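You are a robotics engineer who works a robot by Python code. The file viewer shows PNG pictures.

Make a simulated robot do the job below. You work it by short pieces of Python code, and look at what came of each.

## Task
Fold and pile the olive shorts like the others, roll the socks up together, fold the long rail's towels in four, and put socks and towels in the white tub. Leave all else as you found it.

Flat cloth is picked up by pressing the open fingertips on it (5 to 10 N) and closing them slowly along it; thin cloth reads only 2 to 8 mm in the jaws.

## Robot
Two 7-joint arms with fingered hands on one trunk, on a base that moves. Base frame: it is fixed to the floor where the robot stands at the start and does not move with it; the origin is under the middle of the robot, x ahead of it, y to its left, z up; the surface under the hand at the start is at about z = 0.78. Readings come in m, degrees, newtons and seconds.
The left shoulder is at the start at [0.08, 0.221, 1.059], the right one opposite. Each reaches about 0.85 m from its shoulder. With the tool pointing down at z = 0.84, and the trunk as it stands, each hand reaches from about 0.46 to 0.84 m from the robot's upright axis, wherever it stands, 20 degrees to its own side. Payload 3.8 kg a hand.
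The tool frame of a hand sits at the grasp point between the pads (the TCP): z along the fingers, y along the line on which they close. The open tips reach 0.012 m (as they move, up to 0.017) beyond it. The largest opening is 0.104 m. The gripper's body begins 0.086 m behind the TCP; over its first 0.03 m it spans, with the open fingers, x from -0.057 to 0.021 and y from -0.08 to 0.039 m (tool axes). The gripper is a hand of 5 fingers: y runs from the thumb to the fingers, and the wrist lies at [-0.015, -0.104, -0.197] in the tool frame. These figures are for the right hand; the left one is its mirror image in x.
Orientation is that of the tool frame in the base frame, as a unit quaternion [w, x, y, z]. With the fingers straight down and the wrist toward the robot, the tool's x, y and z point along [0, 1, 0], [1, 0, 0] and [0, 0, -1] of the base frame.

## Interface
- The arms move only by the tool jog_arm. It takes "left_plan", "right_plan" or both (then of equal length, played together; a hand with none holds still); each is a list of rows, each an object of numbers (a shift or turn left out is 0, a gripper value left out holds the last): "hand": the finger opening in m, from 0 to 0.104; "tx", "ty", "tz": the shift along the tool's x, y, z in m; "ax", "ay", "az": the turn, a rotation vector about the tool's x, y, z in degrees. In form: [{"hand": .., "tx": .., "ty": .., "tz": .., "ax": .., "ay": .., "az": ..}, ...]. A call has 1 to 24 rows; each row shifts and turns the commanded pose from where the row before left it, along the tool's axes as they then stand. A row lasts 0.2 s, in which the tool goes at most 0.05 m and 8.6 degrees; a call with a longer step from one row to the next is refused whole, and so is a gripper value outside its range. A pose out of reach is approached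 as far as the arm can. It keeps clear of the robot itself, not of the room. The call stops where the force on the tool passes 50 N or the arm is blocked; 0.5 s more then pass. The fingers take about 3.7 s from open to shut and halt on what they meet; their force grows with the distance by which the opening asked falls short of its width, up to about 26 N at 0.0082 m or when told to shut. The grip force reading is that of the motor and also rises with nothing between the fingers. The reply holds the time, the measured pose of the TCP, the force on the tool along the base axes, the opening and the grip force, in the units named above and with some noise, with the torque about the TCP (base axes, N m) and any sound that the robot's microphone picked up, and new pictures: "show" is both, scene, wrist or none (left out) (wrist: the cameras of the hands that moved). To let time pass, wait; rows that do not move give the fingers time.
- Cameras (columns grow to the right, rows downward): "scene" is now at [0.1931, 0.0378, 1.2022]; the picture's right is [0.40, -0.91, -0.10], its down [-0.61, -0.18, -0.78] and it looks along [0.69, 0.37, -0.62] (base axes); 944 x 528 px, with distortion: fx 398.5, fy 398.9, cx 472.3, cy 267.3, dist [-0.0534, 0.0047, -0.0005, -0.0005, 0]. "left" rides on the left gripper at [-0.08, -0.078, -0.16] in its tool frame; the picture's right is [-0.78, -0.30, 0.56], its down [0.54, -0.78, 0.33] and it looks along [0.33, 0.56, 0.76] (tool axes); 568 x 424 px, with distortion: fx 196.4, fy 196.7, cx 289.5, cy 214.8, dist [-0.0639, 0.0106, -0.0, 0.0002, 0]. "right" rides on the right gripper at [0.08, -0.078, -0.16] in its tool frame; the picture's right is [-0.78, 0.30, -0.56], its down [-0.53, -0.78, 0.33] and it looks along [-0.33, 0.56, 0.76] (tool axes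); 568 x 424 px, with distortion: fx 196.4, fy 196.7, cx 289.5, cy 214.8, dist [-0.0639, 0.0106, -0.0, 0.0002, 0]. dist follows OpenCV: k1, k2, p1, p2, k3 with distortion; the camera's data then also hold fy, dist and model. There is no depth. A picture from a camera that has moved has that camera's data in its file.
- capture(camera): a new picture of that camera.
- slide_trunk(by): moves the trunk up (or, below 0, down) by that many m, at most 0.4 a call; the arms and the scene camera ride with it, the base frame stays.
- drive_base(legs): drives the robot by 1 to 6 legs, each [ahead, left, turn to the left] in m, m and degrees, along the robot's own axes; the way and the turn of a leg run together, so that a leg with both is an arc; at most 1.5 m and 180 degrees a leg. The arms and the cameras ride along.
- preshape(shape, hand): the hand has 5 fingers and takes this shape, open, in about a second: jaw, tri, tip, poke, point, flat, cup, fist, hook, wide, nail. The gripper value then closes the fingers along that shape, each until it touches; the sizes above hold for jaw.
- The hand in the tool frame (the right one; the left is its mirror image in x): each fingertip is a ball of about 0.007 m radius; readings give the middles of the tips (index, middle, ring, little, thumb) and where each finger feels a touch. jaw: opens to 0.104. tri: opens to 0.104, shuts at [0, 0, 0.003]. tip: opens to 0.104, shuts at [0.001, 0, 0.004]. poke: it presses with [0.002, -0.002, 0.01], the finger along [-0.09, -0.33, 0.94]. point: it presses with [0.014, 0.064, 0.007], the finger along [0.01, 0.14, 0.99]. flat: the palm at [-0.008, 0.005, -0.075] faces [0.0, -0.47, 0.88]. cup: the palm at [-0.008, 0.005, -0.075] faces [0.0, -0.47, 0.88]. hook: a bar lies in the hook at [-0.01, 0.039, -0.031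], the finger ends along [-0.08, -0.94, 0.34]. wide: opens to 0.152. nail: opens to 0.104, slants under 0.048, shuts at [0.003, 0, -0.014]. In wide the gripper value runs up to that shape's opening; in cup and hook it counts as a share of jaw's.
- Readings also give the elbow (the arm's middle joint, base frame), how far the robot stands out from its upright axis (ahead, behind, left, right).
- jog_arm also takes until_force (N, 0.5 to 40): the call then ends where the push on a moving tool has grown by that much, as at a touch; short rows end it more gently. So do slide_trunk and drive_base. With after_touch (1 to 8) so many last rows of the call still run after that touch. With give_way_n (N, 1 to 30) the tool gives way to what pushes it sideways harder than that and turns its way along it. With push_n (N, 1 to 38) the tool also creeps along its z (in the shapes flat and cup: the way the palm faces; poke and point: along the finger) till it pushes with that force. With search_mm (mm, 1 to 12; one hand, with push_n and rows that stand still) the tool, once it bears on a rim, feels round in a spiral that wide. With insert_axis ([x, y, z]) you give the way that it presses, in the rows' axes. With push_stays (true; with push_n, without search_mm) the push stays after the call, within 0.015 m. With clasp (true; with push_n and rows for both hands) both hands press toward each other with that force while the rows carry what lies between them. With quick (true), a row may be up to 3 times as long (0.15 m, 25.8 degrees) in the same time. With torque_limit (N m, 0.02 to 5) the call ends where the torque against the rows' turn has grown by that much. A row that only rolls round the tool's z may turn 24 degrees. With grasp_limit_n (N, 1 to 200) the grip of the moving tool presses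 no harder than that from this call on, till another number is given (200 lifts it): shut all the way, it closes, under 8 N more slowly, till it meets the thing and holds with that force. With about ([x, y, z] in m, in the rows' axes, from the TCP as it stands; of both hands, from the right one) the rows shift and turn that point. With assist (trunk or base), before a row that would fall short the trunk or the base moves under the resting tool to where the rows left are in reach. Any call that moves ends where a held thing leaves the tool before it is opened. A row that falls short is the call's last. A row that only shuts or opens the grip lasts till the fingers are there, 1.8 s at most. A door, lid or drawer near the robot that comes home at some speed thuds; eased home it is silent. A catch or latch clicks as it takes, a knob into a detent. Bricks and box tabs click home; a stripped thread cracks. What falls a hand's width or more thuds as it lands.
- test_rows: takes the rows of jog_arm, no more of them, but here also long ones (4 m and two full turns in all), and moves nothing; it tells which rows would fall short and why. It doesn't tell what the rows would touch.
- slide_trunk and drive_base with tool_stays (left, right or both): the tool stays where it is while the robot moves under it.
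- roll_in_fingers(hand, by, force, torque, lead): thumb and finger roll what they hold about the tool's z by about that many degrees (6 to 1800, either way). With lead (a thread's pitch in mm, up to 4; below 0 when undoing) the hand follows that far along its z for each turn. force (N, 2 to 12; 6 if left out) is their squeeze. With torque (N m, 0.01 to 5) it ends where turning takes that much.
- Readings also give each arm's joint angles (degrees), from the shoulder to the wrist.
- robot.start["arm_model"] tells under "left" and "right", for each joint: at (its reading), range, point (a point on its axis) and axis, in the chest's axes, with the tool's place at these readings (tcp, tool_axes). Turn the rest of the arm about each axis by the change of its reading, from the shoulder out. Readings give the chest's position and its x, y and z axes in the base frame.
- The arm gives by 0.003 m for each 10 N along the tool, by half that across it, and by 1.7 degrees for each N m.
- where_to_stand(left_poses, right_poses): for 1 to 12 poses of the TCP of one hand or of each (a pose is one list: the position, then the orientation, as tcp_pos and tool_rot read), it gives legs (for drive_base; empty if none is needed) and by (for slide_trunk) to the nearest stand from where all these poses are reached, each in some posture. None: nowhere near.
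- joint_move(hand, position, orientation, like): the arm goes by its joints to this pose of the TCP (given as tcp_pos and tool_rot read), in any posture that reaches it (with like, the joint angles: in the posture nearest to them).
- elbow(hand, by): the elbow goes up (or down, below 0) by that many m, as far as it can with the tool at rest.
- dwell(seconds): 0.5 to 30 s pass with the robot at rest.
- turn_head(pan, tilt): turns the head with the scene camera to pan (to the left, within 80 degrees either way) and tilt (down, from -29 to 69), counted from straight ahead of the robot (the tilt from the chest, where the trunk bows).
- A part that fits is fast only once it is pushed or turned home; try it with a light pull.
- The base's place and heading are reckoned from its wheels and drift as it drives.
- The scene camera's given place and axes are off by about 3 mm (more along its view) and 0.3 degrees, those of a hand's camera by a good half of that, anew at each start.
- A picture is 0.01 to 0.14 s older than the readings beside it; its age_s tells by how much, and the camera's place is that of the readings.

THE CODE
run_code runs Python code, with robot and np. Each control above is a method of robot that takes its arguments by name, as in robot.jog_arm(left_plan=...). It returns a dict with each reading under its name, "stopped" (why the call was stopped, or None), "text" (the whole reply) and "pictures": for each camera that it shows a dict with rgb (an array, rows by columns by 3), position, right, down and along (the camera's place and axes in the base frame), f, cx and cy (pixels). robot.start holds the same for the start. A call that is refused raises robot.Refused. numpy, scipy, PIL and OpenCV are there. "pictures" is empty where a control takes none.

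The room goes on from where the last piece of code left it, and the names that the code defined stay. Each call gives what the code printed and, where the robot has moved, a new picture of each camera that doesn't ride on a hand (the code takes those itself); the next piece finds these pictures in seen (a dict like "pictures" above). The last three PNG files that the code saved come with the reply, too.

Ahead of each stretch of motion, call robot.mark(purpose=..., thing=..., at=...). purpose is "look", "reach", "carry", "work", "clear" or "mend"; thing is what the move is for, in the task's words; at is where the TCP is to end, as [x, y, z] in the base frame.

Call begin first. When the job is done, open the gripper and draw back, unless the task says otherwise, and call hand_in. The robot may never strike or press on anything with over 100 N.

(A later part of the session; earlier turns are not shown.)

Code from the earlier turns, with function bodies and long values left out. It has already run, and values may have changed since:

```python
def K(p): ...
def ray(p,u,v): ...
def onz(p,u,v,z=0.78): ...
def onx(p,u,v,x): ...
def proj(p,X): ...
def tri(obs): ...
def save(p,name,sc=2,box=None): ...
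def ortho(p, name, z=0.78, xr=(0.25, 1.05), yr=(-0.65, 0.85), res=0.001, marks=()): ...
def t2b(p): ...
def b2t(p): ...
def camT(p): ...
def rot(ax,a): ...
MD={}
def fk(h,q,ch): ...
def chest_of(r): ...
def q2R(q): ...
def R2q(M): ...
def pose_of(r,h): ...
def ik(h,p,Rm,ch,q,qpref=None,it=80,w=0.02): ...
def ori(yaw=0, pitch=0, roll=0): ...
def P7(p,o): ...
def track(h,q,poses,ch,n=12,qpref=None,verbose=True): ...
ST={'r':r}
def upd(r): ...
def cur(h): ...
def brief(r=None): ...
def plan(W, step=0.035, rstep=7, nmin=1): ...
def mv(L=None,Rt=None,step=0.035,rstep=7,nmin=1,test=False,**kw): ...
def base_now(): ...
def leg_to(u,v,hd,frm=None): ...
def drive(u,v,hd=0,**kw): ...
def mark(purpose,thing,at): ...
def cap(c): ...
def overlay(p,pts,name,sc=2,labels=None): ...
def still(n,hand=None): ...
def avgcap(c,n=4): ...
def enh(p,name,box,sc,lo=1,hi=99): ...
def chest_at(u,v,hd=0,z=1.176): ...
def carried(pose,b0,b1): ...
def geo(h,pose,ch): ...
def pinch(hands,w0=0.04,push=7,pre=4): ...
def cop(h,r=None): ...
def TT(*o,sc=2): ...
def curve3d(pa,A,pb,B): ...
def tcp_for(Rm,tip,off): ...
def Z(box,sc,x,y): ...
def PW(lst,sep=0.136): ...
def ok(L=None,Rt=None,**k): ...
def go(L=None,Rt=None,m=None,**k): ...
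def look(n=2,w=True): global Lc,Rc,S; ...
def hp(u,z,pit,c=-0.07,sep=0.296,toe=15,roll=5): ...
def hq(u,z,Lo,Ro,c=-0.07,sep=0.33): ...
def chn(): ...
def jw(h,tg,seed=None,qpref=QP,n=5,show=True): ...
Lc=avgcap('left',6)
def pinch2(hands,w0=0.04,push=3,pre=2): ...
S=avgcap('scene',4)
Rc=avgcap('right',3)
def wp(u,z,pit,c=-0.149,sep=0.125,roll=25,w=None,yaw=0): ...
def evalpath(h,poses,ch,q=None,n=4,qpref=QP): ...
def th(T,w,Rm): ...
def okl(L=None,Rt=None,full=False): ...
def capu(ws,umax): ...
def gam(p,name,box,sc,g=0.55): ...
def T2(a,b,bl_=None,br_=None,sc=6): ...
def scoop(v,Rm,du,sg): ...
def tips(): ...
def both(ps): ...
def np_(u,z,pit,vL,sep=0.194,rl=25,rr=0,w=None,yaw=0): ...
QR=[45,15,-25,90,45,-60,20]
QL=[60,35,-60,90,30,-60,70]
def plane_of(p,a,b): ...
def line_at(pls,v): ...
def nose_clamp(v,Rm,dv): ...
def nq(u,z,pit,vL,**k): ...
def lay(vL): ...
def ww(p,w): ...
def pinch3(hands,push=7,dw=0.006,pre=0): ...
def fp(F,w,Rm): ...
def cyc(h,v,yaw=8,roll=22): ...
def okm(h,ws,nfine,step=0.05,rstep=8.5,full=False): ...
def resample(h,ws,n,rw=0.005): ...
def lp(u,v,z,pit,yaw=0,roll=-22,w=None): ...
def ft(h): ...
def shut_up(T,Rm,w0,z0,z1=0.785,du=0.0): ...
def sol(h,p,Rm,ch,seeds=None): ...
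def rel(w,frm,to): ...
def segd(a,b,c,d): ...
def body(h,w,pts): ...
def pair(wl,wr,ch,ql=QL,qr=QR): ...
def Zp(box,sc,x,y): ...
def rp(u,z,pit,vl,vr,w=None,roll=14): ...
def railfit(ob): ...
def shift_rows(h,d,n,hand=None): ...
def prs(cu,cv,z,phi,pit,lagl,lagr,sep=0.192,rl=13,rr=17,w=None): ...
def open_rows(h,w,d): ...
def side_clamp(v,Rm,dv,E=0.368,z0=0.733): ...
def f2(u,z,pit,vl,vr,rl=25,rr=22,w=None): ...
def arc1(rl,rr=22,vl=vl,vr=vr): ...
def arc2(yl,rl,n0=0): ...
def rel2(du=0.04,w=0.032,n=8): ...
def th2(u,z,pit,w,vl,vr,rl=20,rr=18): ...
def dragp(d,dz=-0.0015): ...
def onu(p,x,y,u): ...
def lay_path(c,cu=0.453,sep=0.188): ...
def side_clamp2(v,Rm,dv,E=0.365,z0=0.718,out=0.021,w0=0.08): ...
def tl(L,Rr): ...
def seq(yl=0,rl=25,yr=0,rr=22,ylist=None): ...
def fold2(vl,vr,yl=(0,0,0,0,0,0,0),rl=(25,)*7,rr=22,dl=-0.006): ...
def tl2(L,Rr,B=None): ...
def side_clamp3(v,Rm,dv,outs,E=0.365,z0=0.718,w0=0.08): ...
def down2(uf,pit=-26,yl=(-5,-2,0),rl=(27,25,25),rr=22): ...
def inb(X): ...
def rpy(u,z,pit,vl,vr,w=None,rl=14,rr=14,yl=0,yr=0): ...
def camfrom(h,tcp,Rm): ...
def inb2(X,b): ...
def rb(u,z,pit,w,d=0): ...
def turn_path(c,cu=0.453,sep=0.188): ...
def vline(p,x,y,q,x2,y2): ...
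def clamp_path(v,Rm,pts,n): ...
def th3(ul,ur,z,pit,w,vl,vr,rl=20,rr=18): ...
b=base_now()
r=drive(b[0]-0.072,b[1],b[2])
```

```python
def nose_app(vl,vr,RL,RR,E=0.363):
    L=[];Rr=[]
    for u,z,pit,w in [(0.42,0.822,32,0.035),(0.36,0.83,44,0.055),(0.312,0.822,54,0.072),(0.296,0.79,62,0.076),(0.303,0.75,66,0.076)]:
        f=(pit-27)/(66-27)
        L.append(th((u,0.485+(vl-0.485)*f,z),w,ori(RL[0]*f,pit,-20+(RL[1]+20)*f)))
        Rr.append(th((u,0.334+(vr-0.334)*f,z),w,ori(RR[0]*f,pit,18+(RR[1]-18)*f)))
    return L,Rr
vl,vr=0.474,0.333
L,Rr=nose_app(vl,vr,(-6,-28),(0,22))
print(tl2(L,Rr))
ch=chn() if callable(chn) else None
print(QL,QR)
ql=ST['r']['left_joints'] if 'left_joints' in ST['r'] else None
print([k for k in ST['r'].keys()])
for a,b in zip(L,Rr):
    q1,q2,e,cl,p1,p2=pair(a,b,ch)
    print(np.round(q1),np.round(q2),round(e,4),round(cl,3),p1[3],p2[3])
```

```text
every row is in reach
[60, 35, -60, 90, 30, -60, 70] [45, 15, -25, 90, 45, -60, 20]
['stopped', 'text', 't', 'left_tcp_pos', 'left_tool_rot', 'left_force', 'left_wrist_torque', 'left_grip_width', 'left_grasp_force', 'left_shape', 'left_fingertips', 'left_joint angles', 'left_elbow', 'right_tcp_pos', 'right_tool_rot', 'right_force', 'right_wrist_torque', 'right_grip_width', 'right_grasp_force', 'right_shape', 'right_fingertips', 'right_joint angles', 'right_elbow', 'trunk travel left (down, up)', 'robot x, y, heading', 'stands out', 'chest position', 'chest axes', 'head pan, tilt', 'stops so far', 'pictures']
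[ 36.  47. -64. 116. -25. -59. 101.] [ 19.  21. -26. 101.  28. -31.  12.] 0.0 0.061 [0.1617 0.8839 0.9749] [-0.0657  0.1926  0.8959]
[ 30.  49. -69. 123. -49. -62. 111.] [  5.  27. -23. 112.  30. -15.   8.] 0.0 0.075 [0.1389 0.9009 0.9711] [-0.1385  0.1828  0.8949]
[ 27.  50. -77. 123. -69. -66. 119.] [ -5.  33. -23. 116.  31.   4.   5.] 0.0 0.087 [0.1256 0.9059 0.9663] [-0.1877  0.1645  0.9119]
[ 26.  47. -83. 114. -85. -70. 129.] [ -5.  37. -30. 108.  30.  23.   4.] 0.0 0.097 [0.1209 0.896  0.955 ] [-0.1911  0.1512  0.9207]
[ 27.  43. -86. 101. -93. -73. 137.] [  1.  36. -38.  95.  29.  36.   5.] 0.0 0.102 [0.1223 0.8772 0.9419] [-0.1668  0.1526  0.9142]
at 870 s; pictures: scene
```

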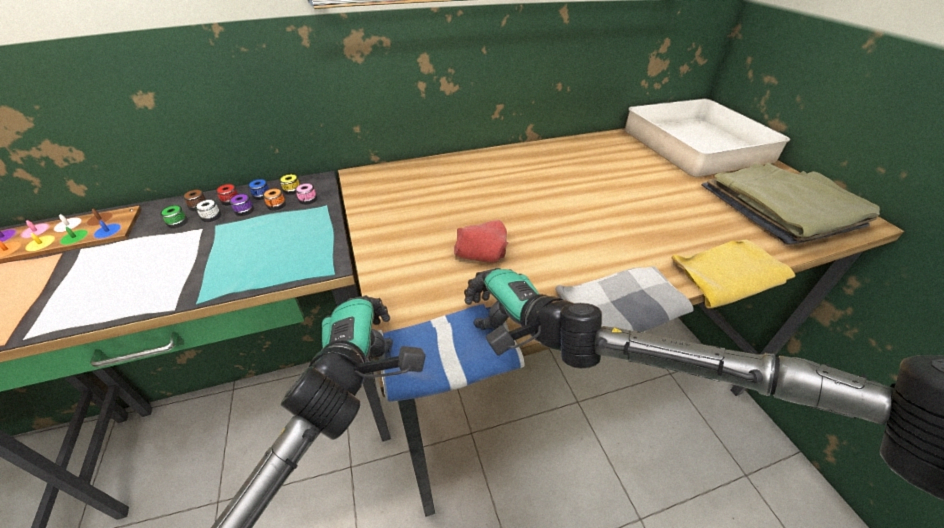

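```python
def hand_sph(h,w):
    sg=1 if h=='right' else -1;p=np.array(w[0],float);Rm=w[1];o=(w[2] if len(w)>2 and w[2] is not None else 0.005)/2
    s=[]
    for x,zt in((0.006,0.004),(-0.011,0.004),(-0.028,0),(-0.043,-0.012)):
        s+=[((x,0.007+o,zt),0.008),((x,0.03+o*0.8,zt-0.022),0.01),((x*1.05,0.042+o*0.5,-0.05),0.011),((x*1.05+0.002,0.025,-0.088),0.014)]
    s+=[((0,-0.008-o,0.003),0.008),((0.002,-0.028-o*0.7,-0.022),0.011),((0,-0.042-o*0.3,-0.055),0.02),((-0.018,-0.04,-0.11),0.04),((-0.016,-0.07,-0.155),0.042),((-0.015,-0.104,-0.197),0.048),((0.08,-0.078,-0.16),0.03)]
    return [(p+Rm@np.array([sg*c[0],c[1],c[2]]),r) for c,r in s]
TUB=dict(u0=0.728,u1=1.038,v0=-0.700,v1=-0.390)   # inner, at the rim
def tub_pts(T=None):
    T=T or TUB;P=[]
    for z,ins in((0.857,-0.012),(0.857,0),(0.84,0.003),(0.82,0.007),(0.80,0.011),(0.785,0.015)):
        a,b,c,d=T['u0']+ins,T['u1']-ins,T['v0']+ins,T['v1']-ins
        for t in np.linspace(0,1,40):
            P+=[(a+(b-a)*t,c,z),(a+(b-a)*t,d,z),(a,c+(d-c)*t,z),(b,c+(d-c)*t,z)]
    return np.array(P)
TP=tub_pts()
def room_cl(h,w,pts):
    s=hand_sph(h,w)
    for a,b,r in((pts[3],pts[5],0.042),(pts[1],pts[3],0.06)):
        s+=[(a+(b-a)*t,r) for t in np.linspace(0,1,8)]
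    C=np.array([c for c,r in s]);r=np.array([r for c,r in s])
    tub=(np.linalg.norm(C[:,None]-TP[None],axis=2).min(1)-r).min()
    wall=min((C[:,1]-r+0.735).min(),(1.06-C[:,0]-r).min())
    q=np.clip(C,[0.42,-0.69,0.7],[0.69,-0.385,0.85]);pile=(np.linalg.norm(C-q,axis=1)-r).min()
    return round(tub,3),round(wall,3),round(pile,3)
def lay_poses(vc,zs,yl,rl,yr,rr,dl=0.078,dr=-0.063,ue=0.905):
    P=[(ue+0.065,zs+0.185,42),(ue+0.075,zs+0.105,40),(ue+0.045,zs+0.085,35),(ue+0.015,zs+0.05,28),(ue,zs+0.018,22)]
    return [((u,vc+dl,z),ori(yl,pit,rl),0.0) for u,z,pit in P],[((u,vc+dr,z),ori(yr,pit,rr),0.0) for u,z,pit in P]
def rep(L,Rr,B,z=1.167):
    ch=chest_at(*B,z);q1,q2=QL,QR
    for a,b in zip(L,Rr):
        q1,q2,e,cl,p1,p2=pair(a,b,ch,q1,q2)
        print(np.round(a[0],3),'e %.4f cl %.3f'%(e,cl),room_cl('left',a,p1),room_cl('right',b,p2),'sw %.2f %.2f'%(np.linalg.norm(p1[5]-p1[1]),np.linalg.norm(p2[5]-p2[1])),np.round(q1).astype(int),np.round(q2).astype(int),np.round(p2[3],2))
for cfg in [(-15,-16,-15,14),(-18,-14,-10,12),(-10,-18,-10,10)]:
    print(cfg);L,Rr=lay_poses(-0.545,0.783,*cfg);rep(L,Rr,(0.20,-0.31,-10))
```

```text
(-15, -16, -15, 14)
[ 0.97  -0.467  0.968] e 0.0000 cl 0.025 (np.float64(0.11), np.float64(0.057), np.float64(0.168)) (np.float64(0.118), np.float64(0.06), np.float64(0.077)) sw 0.58 0.57 [ 69   9 -60  55  -4 -23  70] [ 55   9 -18  60   8 -24  22] [ 0.43 -0.61  0.99]
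[ 0.98  -0.467  0.888] e 0.0000 cl 0.024 (np.float64(0.042), np.float64(0.045), np.float64(0.114)) (np.float64(0.052), np.float64(0.059), np.float64(0.081)) sw 0.61 0.60 [ 65  -1 -49  35 -19 -10  73] [ 57   5 -17  42  10 -12  17] [ 0.44 -0.59  0.99]
[ 0.95  -0.467  0.868] e 0.0000 cl 0.024 (np.float64(0.03), np.float64(0.071), np.float64(0.1)) (np.float64(0.042), np.float64(0.058), np.float64(0.057)) sw 0.59 0.58 [ 63   6 -59  48  -6 -19  71] [ 50   8 -17  54  11 -21  19] [ 0.42 -0.6   0.97]
[ 0.92  -0.467  0.833] e 0.0000 cl 0.024 (np.float64(0.007), np.float64(0.095), np.float64(0.079)) (np.float64(0.031), np.float64(0.055), np.float64(0.045)) sw 0.58 0.57 [ 63   9 -65  53   4 -25  68] [ 46  11 -19  59  13 -28  21] [ 0.4  -0.61  0.95]
[ 0.905 -0.467  0.801] e 0.0000 cl 0.024 (np.float64(-0.015), np.float64(0.104), np.float64(0.066)) (np.float64(0.02), np.float64(0.053), np.float64(0.046)) sw 0.59 0.57 [ 63   8 -68  50  13 -26  64] [ 46  12 -22  58  17 -31  21] [ 0.4  -0.62  0.95]
(-18, -14, -10, 12)
[ 0.97  -0.467  0.968] e 0.0000 cl 0.035 (np.float64(0.11), np.float64(0.056), np.float64(0.171)) (np.float64(0.118), np.float64(0.05), np.float64(0.084)) sw 0.58 0.57 [ 70  10 -61  54   0 -21  67] [ 56  12 -21  58  19 -23  14] [ 0.43 -0.62  0.99]
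[ 0.98  -0.467  0.888] e 0.0000 cl 0.034 (np.float64(0.042), np.float64(0.044), np.float64(0.119)) (np.float64(0.051), np.float64(0.059), np.float64(0.084)) sw 0.61 0.60 [ 66   0 -51  35 -13  -9  67] [ 59   9 -27  41  27 -10   9] [ 0.44 -0.61  1.  ]
[ 0.95  -0.467  0.868] e 0.0000 cl 0.033 (np.float64(0.032), np.float64(0.07), np.float64(0.104)) (np.float64(0.043), np.float64(0.055), np.float64(0.065)) sw 0.59 0.58 [ 65   7 -61  47  -2 -18  67] [ 52  11 -23  53  22 -20  11] [ 0.42 -0.62  0.98]
[ 0.92  -0.467  0.833] e 0.0000 cl 0.032 (np.float64(0.009), np.float64(0.093), np.float64(0.083)) (np.float64(0.033), np.float64(0.047), np.float64(0.053)) sw 0.58 0.57 [ 64   9 -67  52   8 -24  65] [ 48  13 -23  58  23 -27  14] [ 0.4  -0.63  0.96]
[ 0.905 -0.467  0.801] e 0.0000 cl 0.030 (np.float64(-0.013), np.float64(0.103), np.float64(0.07)) (np.float64(0.023), np.float64(0.044), np.float64(0.049)) sw 0.59 0.58 [ 65   8 -70  49  17 -25  60] [ 48  14 -25  56  25 -30  14] [ 0.4  -0.63  0.96]
(-10, -18, -10, 10)
[ 0.97  -0.467  0.968] e 0.0000 cl 0.017 (np.float64(0.111), np.float64(0.06), np.float64(0.162)) (np.float64(0.118), np.float64(0.055), np.float64(0.082)) sw 0.58 0.57 [ 69   9 -60  55 -10 -27  78] [ 56  11 -21  59  14 -24  17] [ 0.43 -0.62  0.99]
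[ 0.98  -0.467  0.888] e 0.0000 cl 0.017 (np.float64(0.04), np.float64(0.048), np.float64(0.107)) (np.float64(0.052), np.float64(0.059), np.float64(0.085)) sw 0.61 0.60 [ 65  -1 -53  36 -30 -15  89] [ 58   8 -23  42  18 -12  13] [ 0.44 -0.6   1.  ]
[ 0.95  -0.467  0.868] e 0.0000 cl 0.017 (np.float64(0.029), np.float64(0.074), np.float64(0.092)) (np.float64(0.043), np.float64(0.06), np.float64(0.063)) sw 0.59 0.58 [ 63   5 -60  48 -13 -23  80] [ 51  10 -21  53  16 -21  14] [ 0.42 -0.61  0.97]
[ 0.92  -0.467  0.833] e 0.0000 cl 0.017 (np.float64(0.006), np.float64(0.098), np.float64(0.072)) (np.float64(0.034), np.float64(0.051), np.float64(0.051)) sw 0.58 0.57 [ 62   8 -64  53  -2 -28  76] [ 47  13 -23  59  18 -28  16] [ 0.4  -0.62  0.96]
[ 0.905 -0.467  0.801] e 0.0000 cl 0.017 (np.float64(-0.015), np.float64(0.108), np.float64(0.059)) (np.float64(0.025), np.float64(0.047), np.float64(0.05)) sw 0.59 0.57 [ 62   7 -66  51   6 -29  72] [ 47  14 -25  57  21 -31  17] [ 0.4  -0.63  0.96]
at 870 s; pictures: none, as the robot has not moved
```

```python
import itertools
ch=chest_at(0.20,-0.31,-10,1.167)
res=[]
def hs_cl(h,w):
    s=hand_sph(h,w);C=np.array([c for c,r in s]);r=np.array([r for c,r in s])
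    return (np.linalg.norm(C[:,None]-TP[None],axis=2).min(1)-r).min(),(C[:,1]-r+0.735).min(),C,r
for vc in(-0.545,-0.555):
 for pit in(14,22):
  cl_={};cr_={}
  for y in range(-20,11,5):
   for r_ in range(0,31,4):
    cl_[y,r_]=hs_cl('left',((0.905,vc+0.077,0.80),ori(y,pit,-r_),0.01))
    cr_[y,r_]=hs_cl('right',((0.905,vc-0.065,0.80),ori(y,pit,r_),0.01))
  rs=[]
  for kl,a in cl_.items():
   for kr,b in cr_.items():
    d=(np.linalg.norm(a[2][:,None]-b[2][None],axis=2)-a[3][:,None]-b[3][None]).min()
    rs.append((round(min(a[0],b[0],b[1]-0.01,d+0.005),3),kl,kr,round(a[0],3),round(b[0],3),round(b[1],3),round(d,3)))
  rs.sort(key=lambda x:-x[0]);print(vc,pit)
  for x in rs[:6]: print('  ',[float(i) if not isinstance(i,tuple) else i for i in x])
```

```text
-0.545 14
   [0.011, (-20, 0), (-5, 16), 0.016, 0.017, 0.021, 0.008]
   [0.01, (-20, 0), (-10, 20), 0.016, 0.01, 0.022, 0.011]
   [0.01, (-20, 0), (0, 12), 0.016, 0.02, 0.021, 0.005]
   [0.01, (-20, 4), (-10, 16), 0.01, 0.014, 0.035, 0.008]
   [0.01, (-20, 4), (-10, 20), 0.01, 0.01, 0.022, 0.02]
   [0.01, (-20, 4), (-5, 12), 0.01, 0.02, 0.034, 0.005]
-0.545 22
   [0.006, (-20, 0), (-20, 24), 0.006, 0.008, 0.04, 0.004]
   [0.006, (-20, 0), (-15, 20), 0.006, 0.012, 0.041, 0.003]
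   [0.006, (-20, 0), (-15, 24), 0.006, 0.007, 0.028, 0.013]
   [0.006, (-20, 0), (-10, 16), 0.006, 0.017, 0.038, 0.001]
   [0.006, (-20, 0), (-10, 20), 0.006, 0.012, 0.025, 0.012]
   [0.006, (-20, 0), (-5, 16), 0.006, 0.014, 0.023, 0.011]
-0.555 14
   [0.01, (-20, 4), (-5, 12), 0.017, 0.011, 0.024, 0.005]
   [0.01, (-20, 8), (-5, 12), 0.01, 0.011, 0.024, 0.015]
   [0.01, (-20, 8), (0, 8), 0.01, 0.018, 0.025, 0.013]
   [0.01, (-20, 8), (5, 4), 0.01, 0.021, 0.025, 0.011]
   [0.01, (-20, 8), (10, 0), 0.01, 0.024, 0.026, 0.01]
   [0.009, (-20, 8), (-10, 12), 0.01, 0.009, 0.038, 0.007]
-0.555 22
   [0.007, (-20, 4), (-10, 16), 0.007, 0.008, 0.028, 0.01]
   [0.007, (-20, 4), (-5, 12), 0.007, 0.012, 0.026, 0.009]
   [0.007, (-20, 4), (0, 8), 0.007, 0.014, 0.025, 0.008]
   [0.007, (-20, 4), (5, 4), 0.007, 0.016, 0.024, 0.007]
   [0.007, (-20, 4), (10, 0), 0.007, 0.017, 0.023, 0.008]
   [0.006, (-20, 0), (-10, 16), 0.014, 0.008, 0.028, 0.001]
at 870 s; pictures: none, as the robot has not moved
```

```python
def lay_poses(vc,zs,yl,rl,yr,rr,dl=0.077,dr=-0.065,ue=0.905):
    P=[(ue+0.065,zs+0.19,42),(ue+0.075,zs+0.108,40),(ue+0.045,zs+0.09,35),(ue+0.018,zs+0.062,30),(ue,zs+0.04,26)]
    return [((u,vc+dl,z),ori(yl,pit,rl),0.0) for u,z,pit in P],[((u,vc+dr,z),ori(yr,pit,rr),0.0) for u,z,pit in P]
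def room_cl2(*a): return tuple(float(x) for x in room_cl(*a))
_rc=room_cl
def rep(L,Rr,B,z=1.167):
    ch=chest_at(*B,z);q1,q2=QL,QR
    for a,b in zip(L,Rr):
        q1,q2,e,cl,p1,p2=pair(a,b,ch,q1,q2)
        print(np.round(a[0],3),'e %.4f cl %.3f'%(e,cl),room_cl2('left',a,p1),room_cl2('right',b,p2),'sw %.2f %.2f'%(np.linalg.norm(p1[5]-p1[1]),np.linalg.norm(p2[5]-p2[1])),np.round(q1).astype(int),np.round(q2).astype(int),np.round(p2[3],2))
for cfg in [(-16,-9,-8,15),(-14,-10,-6,14)]:
    print(cfg);L,Rr=lay_poses(-0.552,0.783,*cfg);rep(L,Rr,(0.20,-0.31,-10));print(tl2(L,Rr,(0.20,-0.31,-10)))
for RL in [(-6,-28),(-6,-20),(-8,-14),(-4,-16)]:
    L,Rr=nose_app(vl,vr,RL,(0,18));
    L+=[th((0.354,vl,0.745),0.076,L[-1][1]),th((0.354,vl,0.781),0,L[-1][1])];Rr+=[th((0.354,vr,0.745),0.076,Rr[-1][1]),th((0.354,vr,0.781),0,Rr[-1][1])]
    print(RL,ok(L,Rr))
    print(evalpath('left',L,chn(),q=np.array(ST['r']['left_joint angles'],float),qpref=QL))
print(MD['left']['rng'])
```

```text
(-16, -9, -8, 15)
[ 0.97  -0.475  0.973] e 0.0000 cl 0.029 (0.121, 0.061, 0.169) (0.119, 0.032, 0.095) sw 0.58 0.58 [ 72   7 -64  54  -7 -30  73] [ 59  15 -25  56  39 -21   2] [ 0.43 -0.64  1.01]
[ 0.98  -0.475  0.891] e 0.0000 cl 0.028 (0.047, 0.05, 0.111) (0.047, 0.033, 0.088) sw 0.61 0.61 [ 69  -1 -62  34 -24 -18  86] [ 64  14 -39  36  77  -8 -27] [ 0.45 -0.63  1.02]
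[ 0.95  -0.475  0.873] e 0.0000 cl 0.027 (0.041, 0.075, 0.1) (0.035, 0.031, 0.078) sw 0.59 0.59 [ 67   4 -66  47  -9 -27  76] [ 55  17 -30  50  45 -17   0] [ 0.42 -0.64  0.99]
[ 0.923 -0.475  0.845] e 0.0000 cl 0.026 (0.026, 0.097, 0.08) (0.028, 0.027, 0.063) sw 0.58 0.58 [ 65   6 -69  52  -2 -31  73] [ 50  18 -27  56  39 -23   5] [ 0.4  -0.65  0.97]
[ 0.905 -0.475  0.823] e 0.0000 cl 0.025 (0.012, 0.111, 0.067) (0.019, 0.025, 0.052) sw 0.58 0.57 [ 64   7 -70  54   2 -34  71] [ 47  19 -27  59  38 -27   6] [ 0.39 -0.65  0.96]
every row is in reach
(-14, -10, -6, 14)
[ 0.97  -0.475  0.973] e 0.0000 cl 0.028 (0.121, 0.062, 0.167) (0.119, 0.029, 0.098) sw 0.58 0.58 [ 72   7 -64  54  -9 -31  76] [ 59  16 -26  55  44 -21  -3] [ 0.43 -0.65  1.01]
[ 0.98  -0.475  0.891] e 0.0000 cl 0.028 (0.047, 0.051, 0.109) (0.047, 0.029, 0.088) sw 0.61 0.61 [ 70  -2 -64  34 -25 -20  90] [ 62  11 -28  35  79 -12 -40] [ 0.45 -0.62  1.02]
[ 0.95  -0.475  0.873] e 0.0000 cl 0.027 (0.041, 0.076, 0.098) (0.036, 0.028, 0.079) sw 0.59 0.59 [ 67   4 -67  47 -10 -28  79] [ 55  16 -29  49  50 -18  -7] [ 0.42 -0.64  0.99]
[ 0.923 -0.475  0.845] e 0.0000 cl 0.026 (0.025, 0.098, 0.079) (0.028, 0.026, 0.065) sw 0.58 0.58 [ 65   6 -69  52  -4 -32  75] [ 50  18 -27  55  43 -23   0] [ 0.4  -0.65  0.97]
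[ 0.905 -0.475  0.823] e 0.0000 cl 0.025 (0.012, 0.112, 0.066) (0.02, 0.023, 0.054) sw 0.58 0.57 [ 64   7 -70  54   1 -35  73] [ 48  19 -27  58  41 -27   2] [ 0.39 -0.65  0.97]
every row is in reach
(-6, -28) every row is in reach
(np.float64(0.0), 21, -46, np.float64(0.81), [[11, 30, -35, 116, -27, -48, 76], [6, 38, -44, 123, -53, -47, 97], [11, 46, -61, 123, -74, -57, 116], [24, 47, -80, 114, -86, -69, 129], [33, 43, -94, 101, -89, -77, 137], [43, 41, -99, 95, -83, -77, 143], [45, 41, -104, 97, -81, -80, 142]])
(-6, -20) every row is in reach
(np.float64(0.0), 21, -46, np.float64(0.81), [[12, 30, -36, 116, -28, -50, 76], [9, 38, -47, 123, -52, -53, 94], [15, 44, -65, 123, -71, -64, 109], [24, 44, -82, 114, -82, -75, 120], [33, 39, -94, 102, -84, -83, 128], [41, 39, -98, 96, -78, -81, 133], [43, 39, -102, 98, -77, -85, 132]])
(-8, -14) every row is in reach
(np.float64(0.0), 21, -46, np.float64(0.81), [[12, 30, -36, 116, -28, -51, 75], [10, 38, -49, 123, -52, -56, 92], [16, 43, -67, 123, -70, -67, 105], [25, 42, -83, 114, -80, -78, 114], [33, 38, -94, 102, -82, -85, 123], [41, 37, -97, 96, -76, -84, 128], [42, 37, -101, 98, -75, -87, 127]])
(-4, -16) every row is in reach
(np.float64(0.0), 21, -46, np.float64(0.81), [[12, 29, -36, 116, -28, -51, 76], [10, 37, -49, 123, -53, -57, 93], [17, 42, -67, 122, -70, -69, 105], [25, 41, -83, 113, -80, -80, 114], [32, 36, -94, 101, -81, -87, 122], [40, 36, -97, 96, -75, -86, 128], [42, 36, -101, 98, -74, -89, 127]])
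[[ -66.  170.]
 [ -23.  147.]
 [-147.  147.]
 [   2.  144.]
 [-164.  164.]
 [-115.  115.]
 [-172.  172.]]
at 870 s; pictures: scene
```

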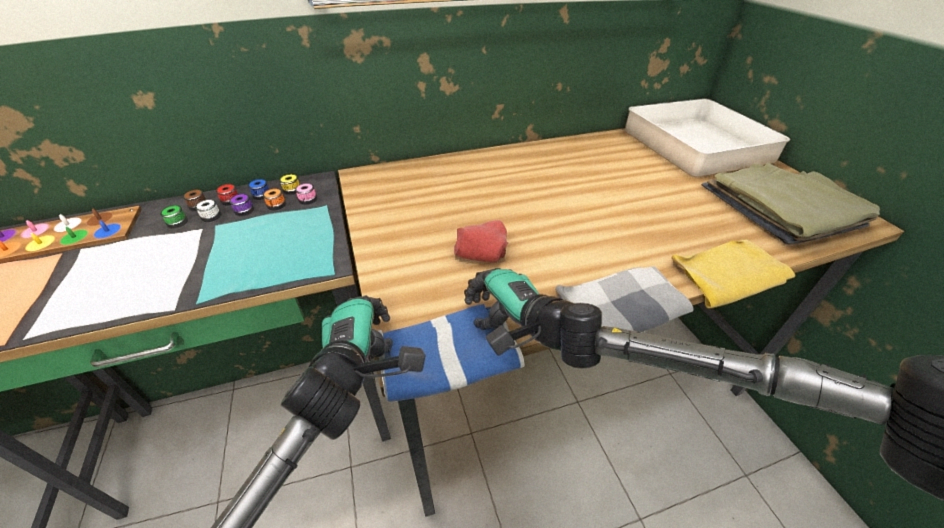

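```python
vl,vr=0.474,0.333
L,Rr=nose_app(vl,vr,(-6,-18),(0,18))
RmL,RmR=L[-1][1],Rr[-1][1]
L+=[th((0.325,vl,0.741),0.076,RmL),th((0.351,vl,0.741),0.076,RmL)];Rr+=[th((0.325,vr,0.741),0.076,RmR),th((0.351,vr,0.741),0.076,RmR)]
t=tl2(L,Rr);print(t)
if 'every row' in t and 'short' not in t:
    r=go(L,Rr,m=('reach','blue towel'),step=0.025,rstep=6)
    print(r['stopped']);print(ft('left')[[0,4]],ft('right')[[0,4]])
    look(3)
```

```text
every row is in reach
left [0.3681 0.4731 0.7835] z [ 0.83 -0.4  -0.39] y [ 0.41 -0.04  0.91] F [ 0.6142  1.3721 -0.4   ] w 0.077 g 0.0 q [-3, 21, -39, 95, -119, -46, 137] elb [-0.01  0.82  0.88]
right [0.367  0.3317 0.7843] z [ 0.87  0.31 -0.39] y [ 0.41 -0.    0.91] F [-0.2364  0.5139 -1.2   ] w 0.0753 g 0.1 q [29, 41, -71, 87, -114, -48, 163] elb [-0.08  0.12  0.94]
t 873.5 base [-0.1084  0.5288] -15.6 chest z 1.1666
None
[[0.3875 0.464  0.8238]
 [0.352  0.4735 0.7409]] [[0.3869 0.339  0.8242]
 [0.3513 0.3327 0.7423]]
at 874 s; pictures: scene, s.png, l.png, r.png
```

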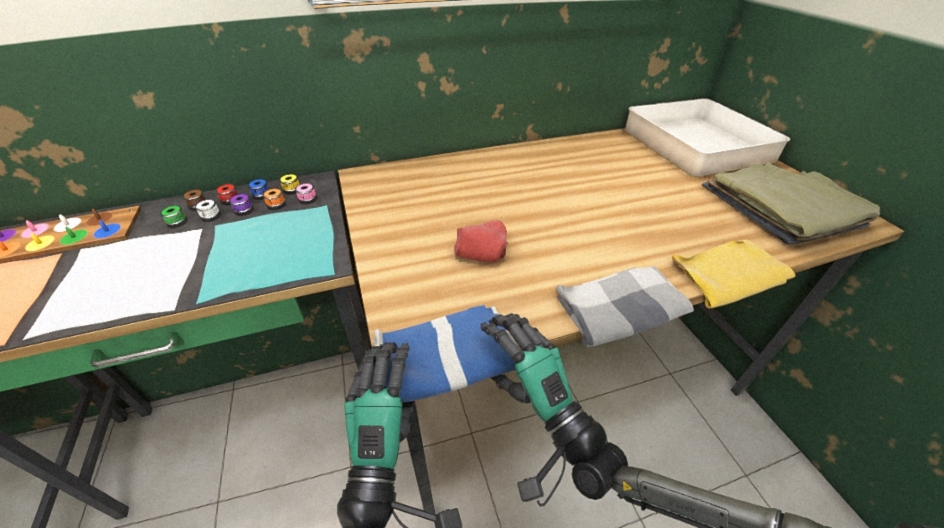

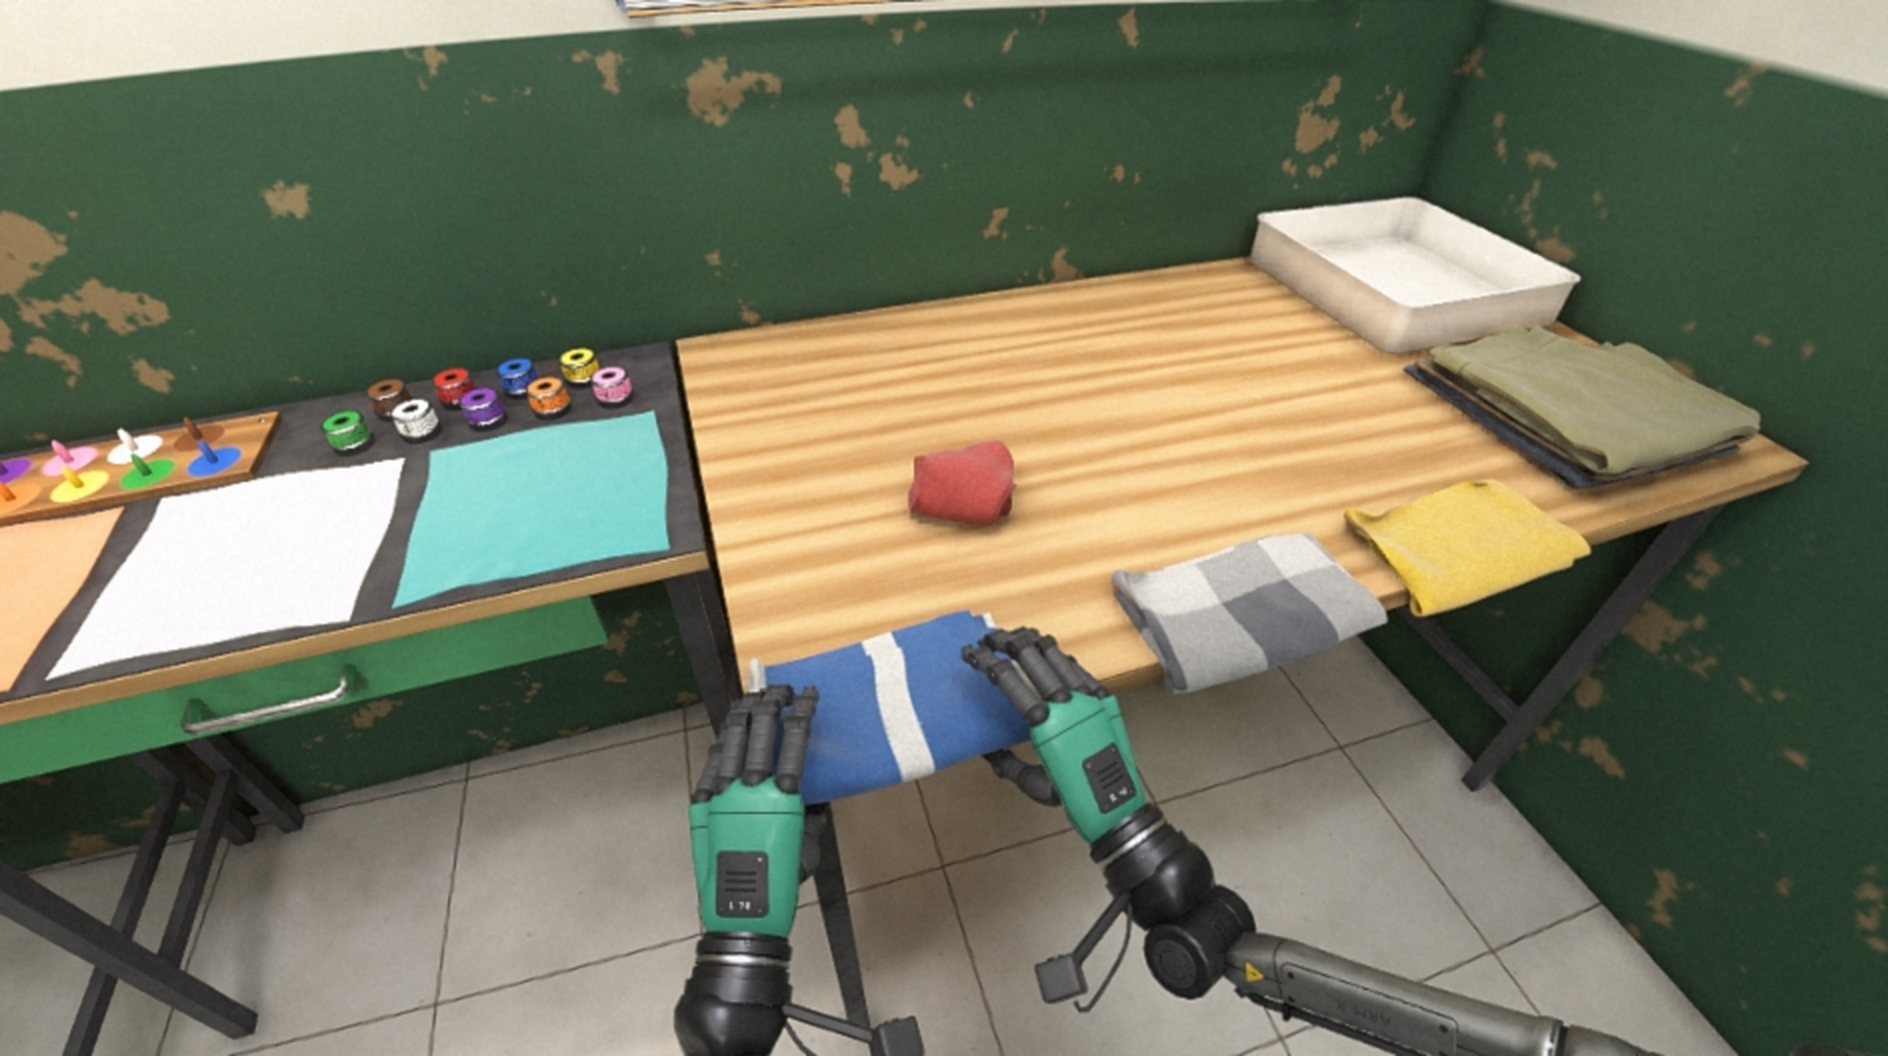

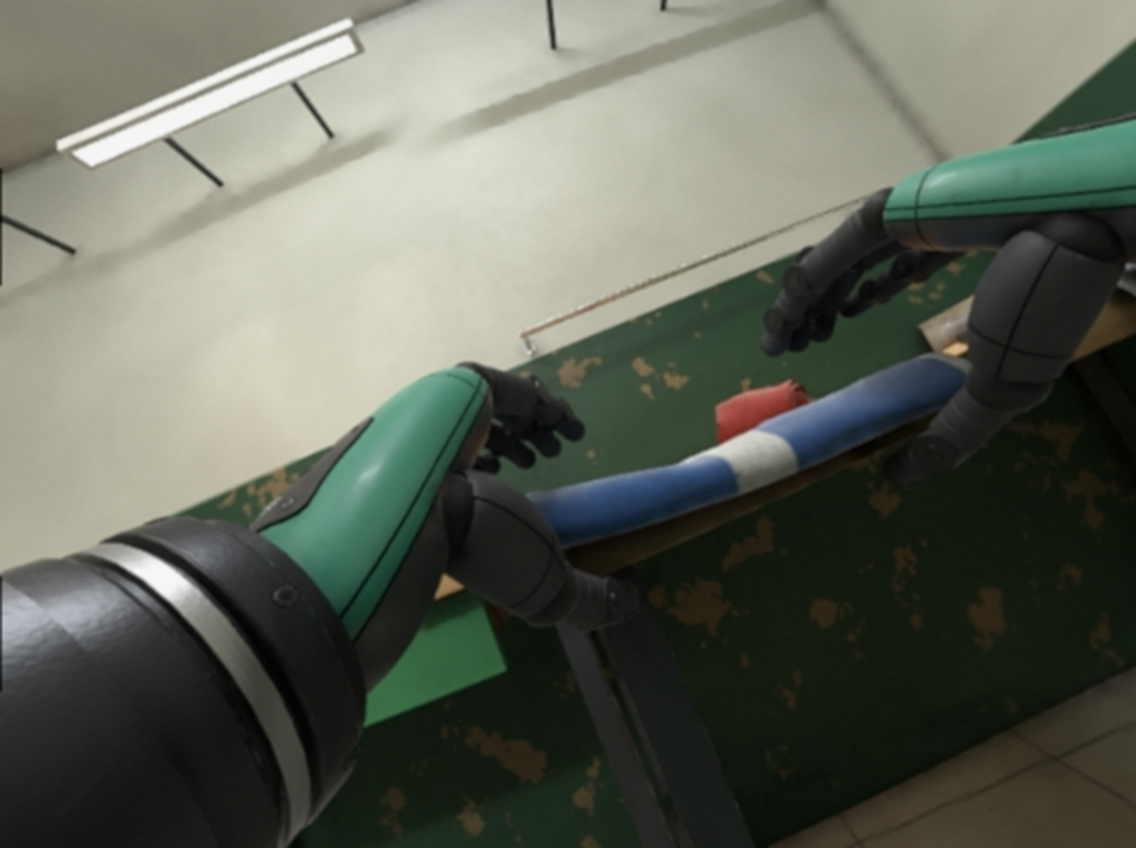

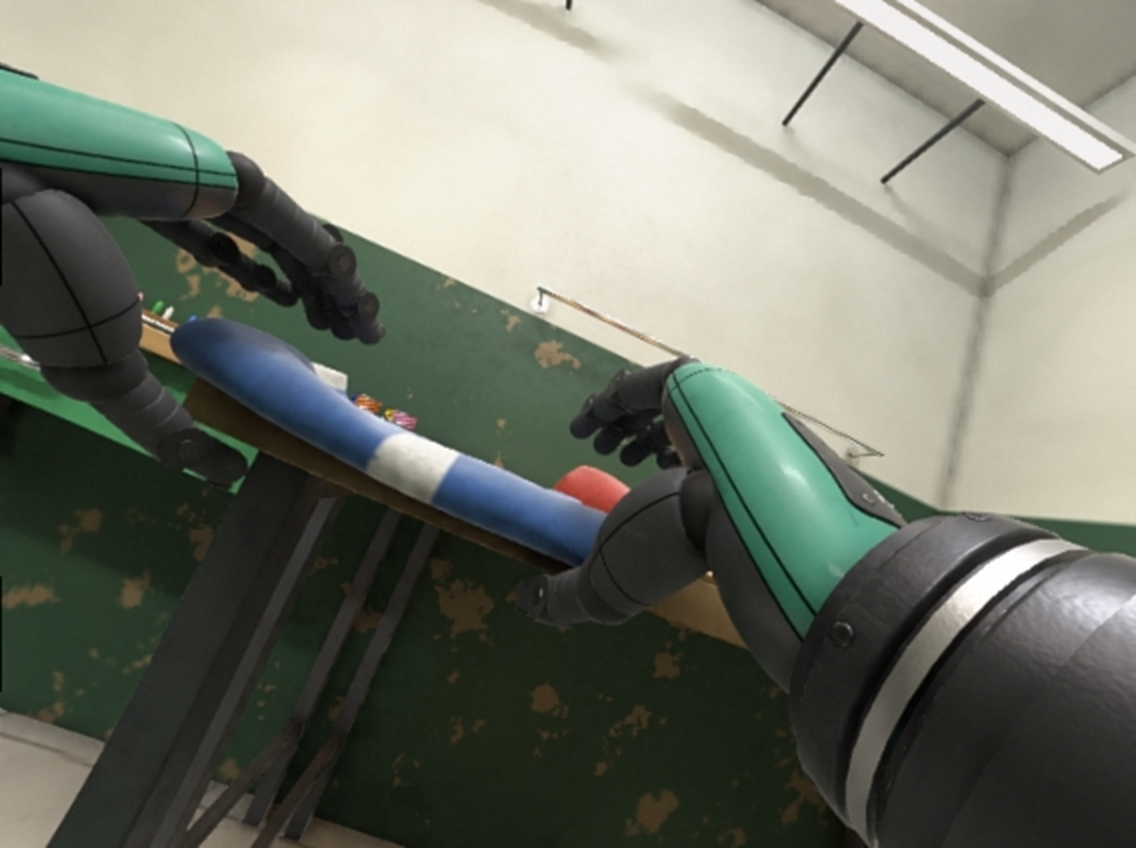

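```python
CP=[(0.351,0.741,0.076),(0.3525,0.754,0.057),(0.3535,0.766,0.038),(0.3545,0.775,0.019),(0.355,0.781,0.0)]
L=clamp_path(vl,RmL,CP,16);Rr=clamp_path(vr,RmR,CP,16)
r=go(L,Rr,m=('reach','blue towel'),grasp_limit_n=20)
print(r['stopped']);print(ft('left')[[0,1,4]],ft('right')[[0,1,4]]);print(r['text'][-900:])
look(3)
```

```text
left [0.3552 0.4749 0.7902] z [ 0.83 -0.4  -0.39] y [ 0.4  -0.04  0.91] F [ 0.708   1.3374 -0.4   ] w 0.0081 g 8.6 q [-5, 22, -39, 98, -119, -46, 136] elb [-0.02  0.83  0.88]
right [0.3556 0.3327 0.7888] z [ 0.87  0.31 -0.39] y [ 0.41 -0.    0.91] F [ 0.1735  0.4689 -1.1   ] w 0.0104 g 19.7 q [28, 43, -70, 90, -113, -48, 162] elb [-0.09  0.11  0.95]
t 878.9 base [-0.1084  0.5288] -15.6 chest z 1.1666
None
[[0.3603 0.4674 0.7985]
 [0.3669 0.483  0.7979]
 [0.3529 0.473  0.7841]] [[0.363  0.3401 0.8   ]
 [0.366  0.3228 0.7993]
 [0.3551 0.335  0.7875]]
_tool_rot: [0.2, 0.404, 0.728, 0.517]
right_force: [0.0, 0.5, -1.1]
right_mean force: [-0.03, 0.45, -1.08]
right_wrist_torque: [0.13, -0.1, -0.03]
right_grip_width: 0.0104
right_grasp_force: 19.7
right_shape: jaw
right_fingertips: [[0.0064, 0.0132, 0.0044], [-0.011, 0.0138, 0.0019], [-0.027, 0.009, 0.0001], [-0.0429, 0.0106, -0.0115], [0.0022, -0.0014, 0.0008]]
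right_joint angles: [27.8, 42.7, -70.5, 89.7, -112.7, -47.7, 161.8]
right_elbow: [-0.121, 0.073, 0.9471]
left joints allow a turn about the tool's z of: [290.0, -50.0]
right joints allow a turn about the tool's z of: [210.0, -150.0]
trunk travel left (down, up): [-0.239, 0.217]
robot x, y, heading: [-0.2851, 0.4584, 4.7]
stands out: [0.54, 0.34, 0.38, 0.48]
chest position: [-0.2827, 0.4597, 1.1666]
chest axes: [[0.9891, 0.0783, -0.1248], [-0.0789, 0.9969, 0.0], [0.1244, 0.0098, 0.9922]]
head pan, tilt: [-3.1, 34.9]
stops so far: 2
at 880 s; pictures: scene, s.png, l.png, r.png
```

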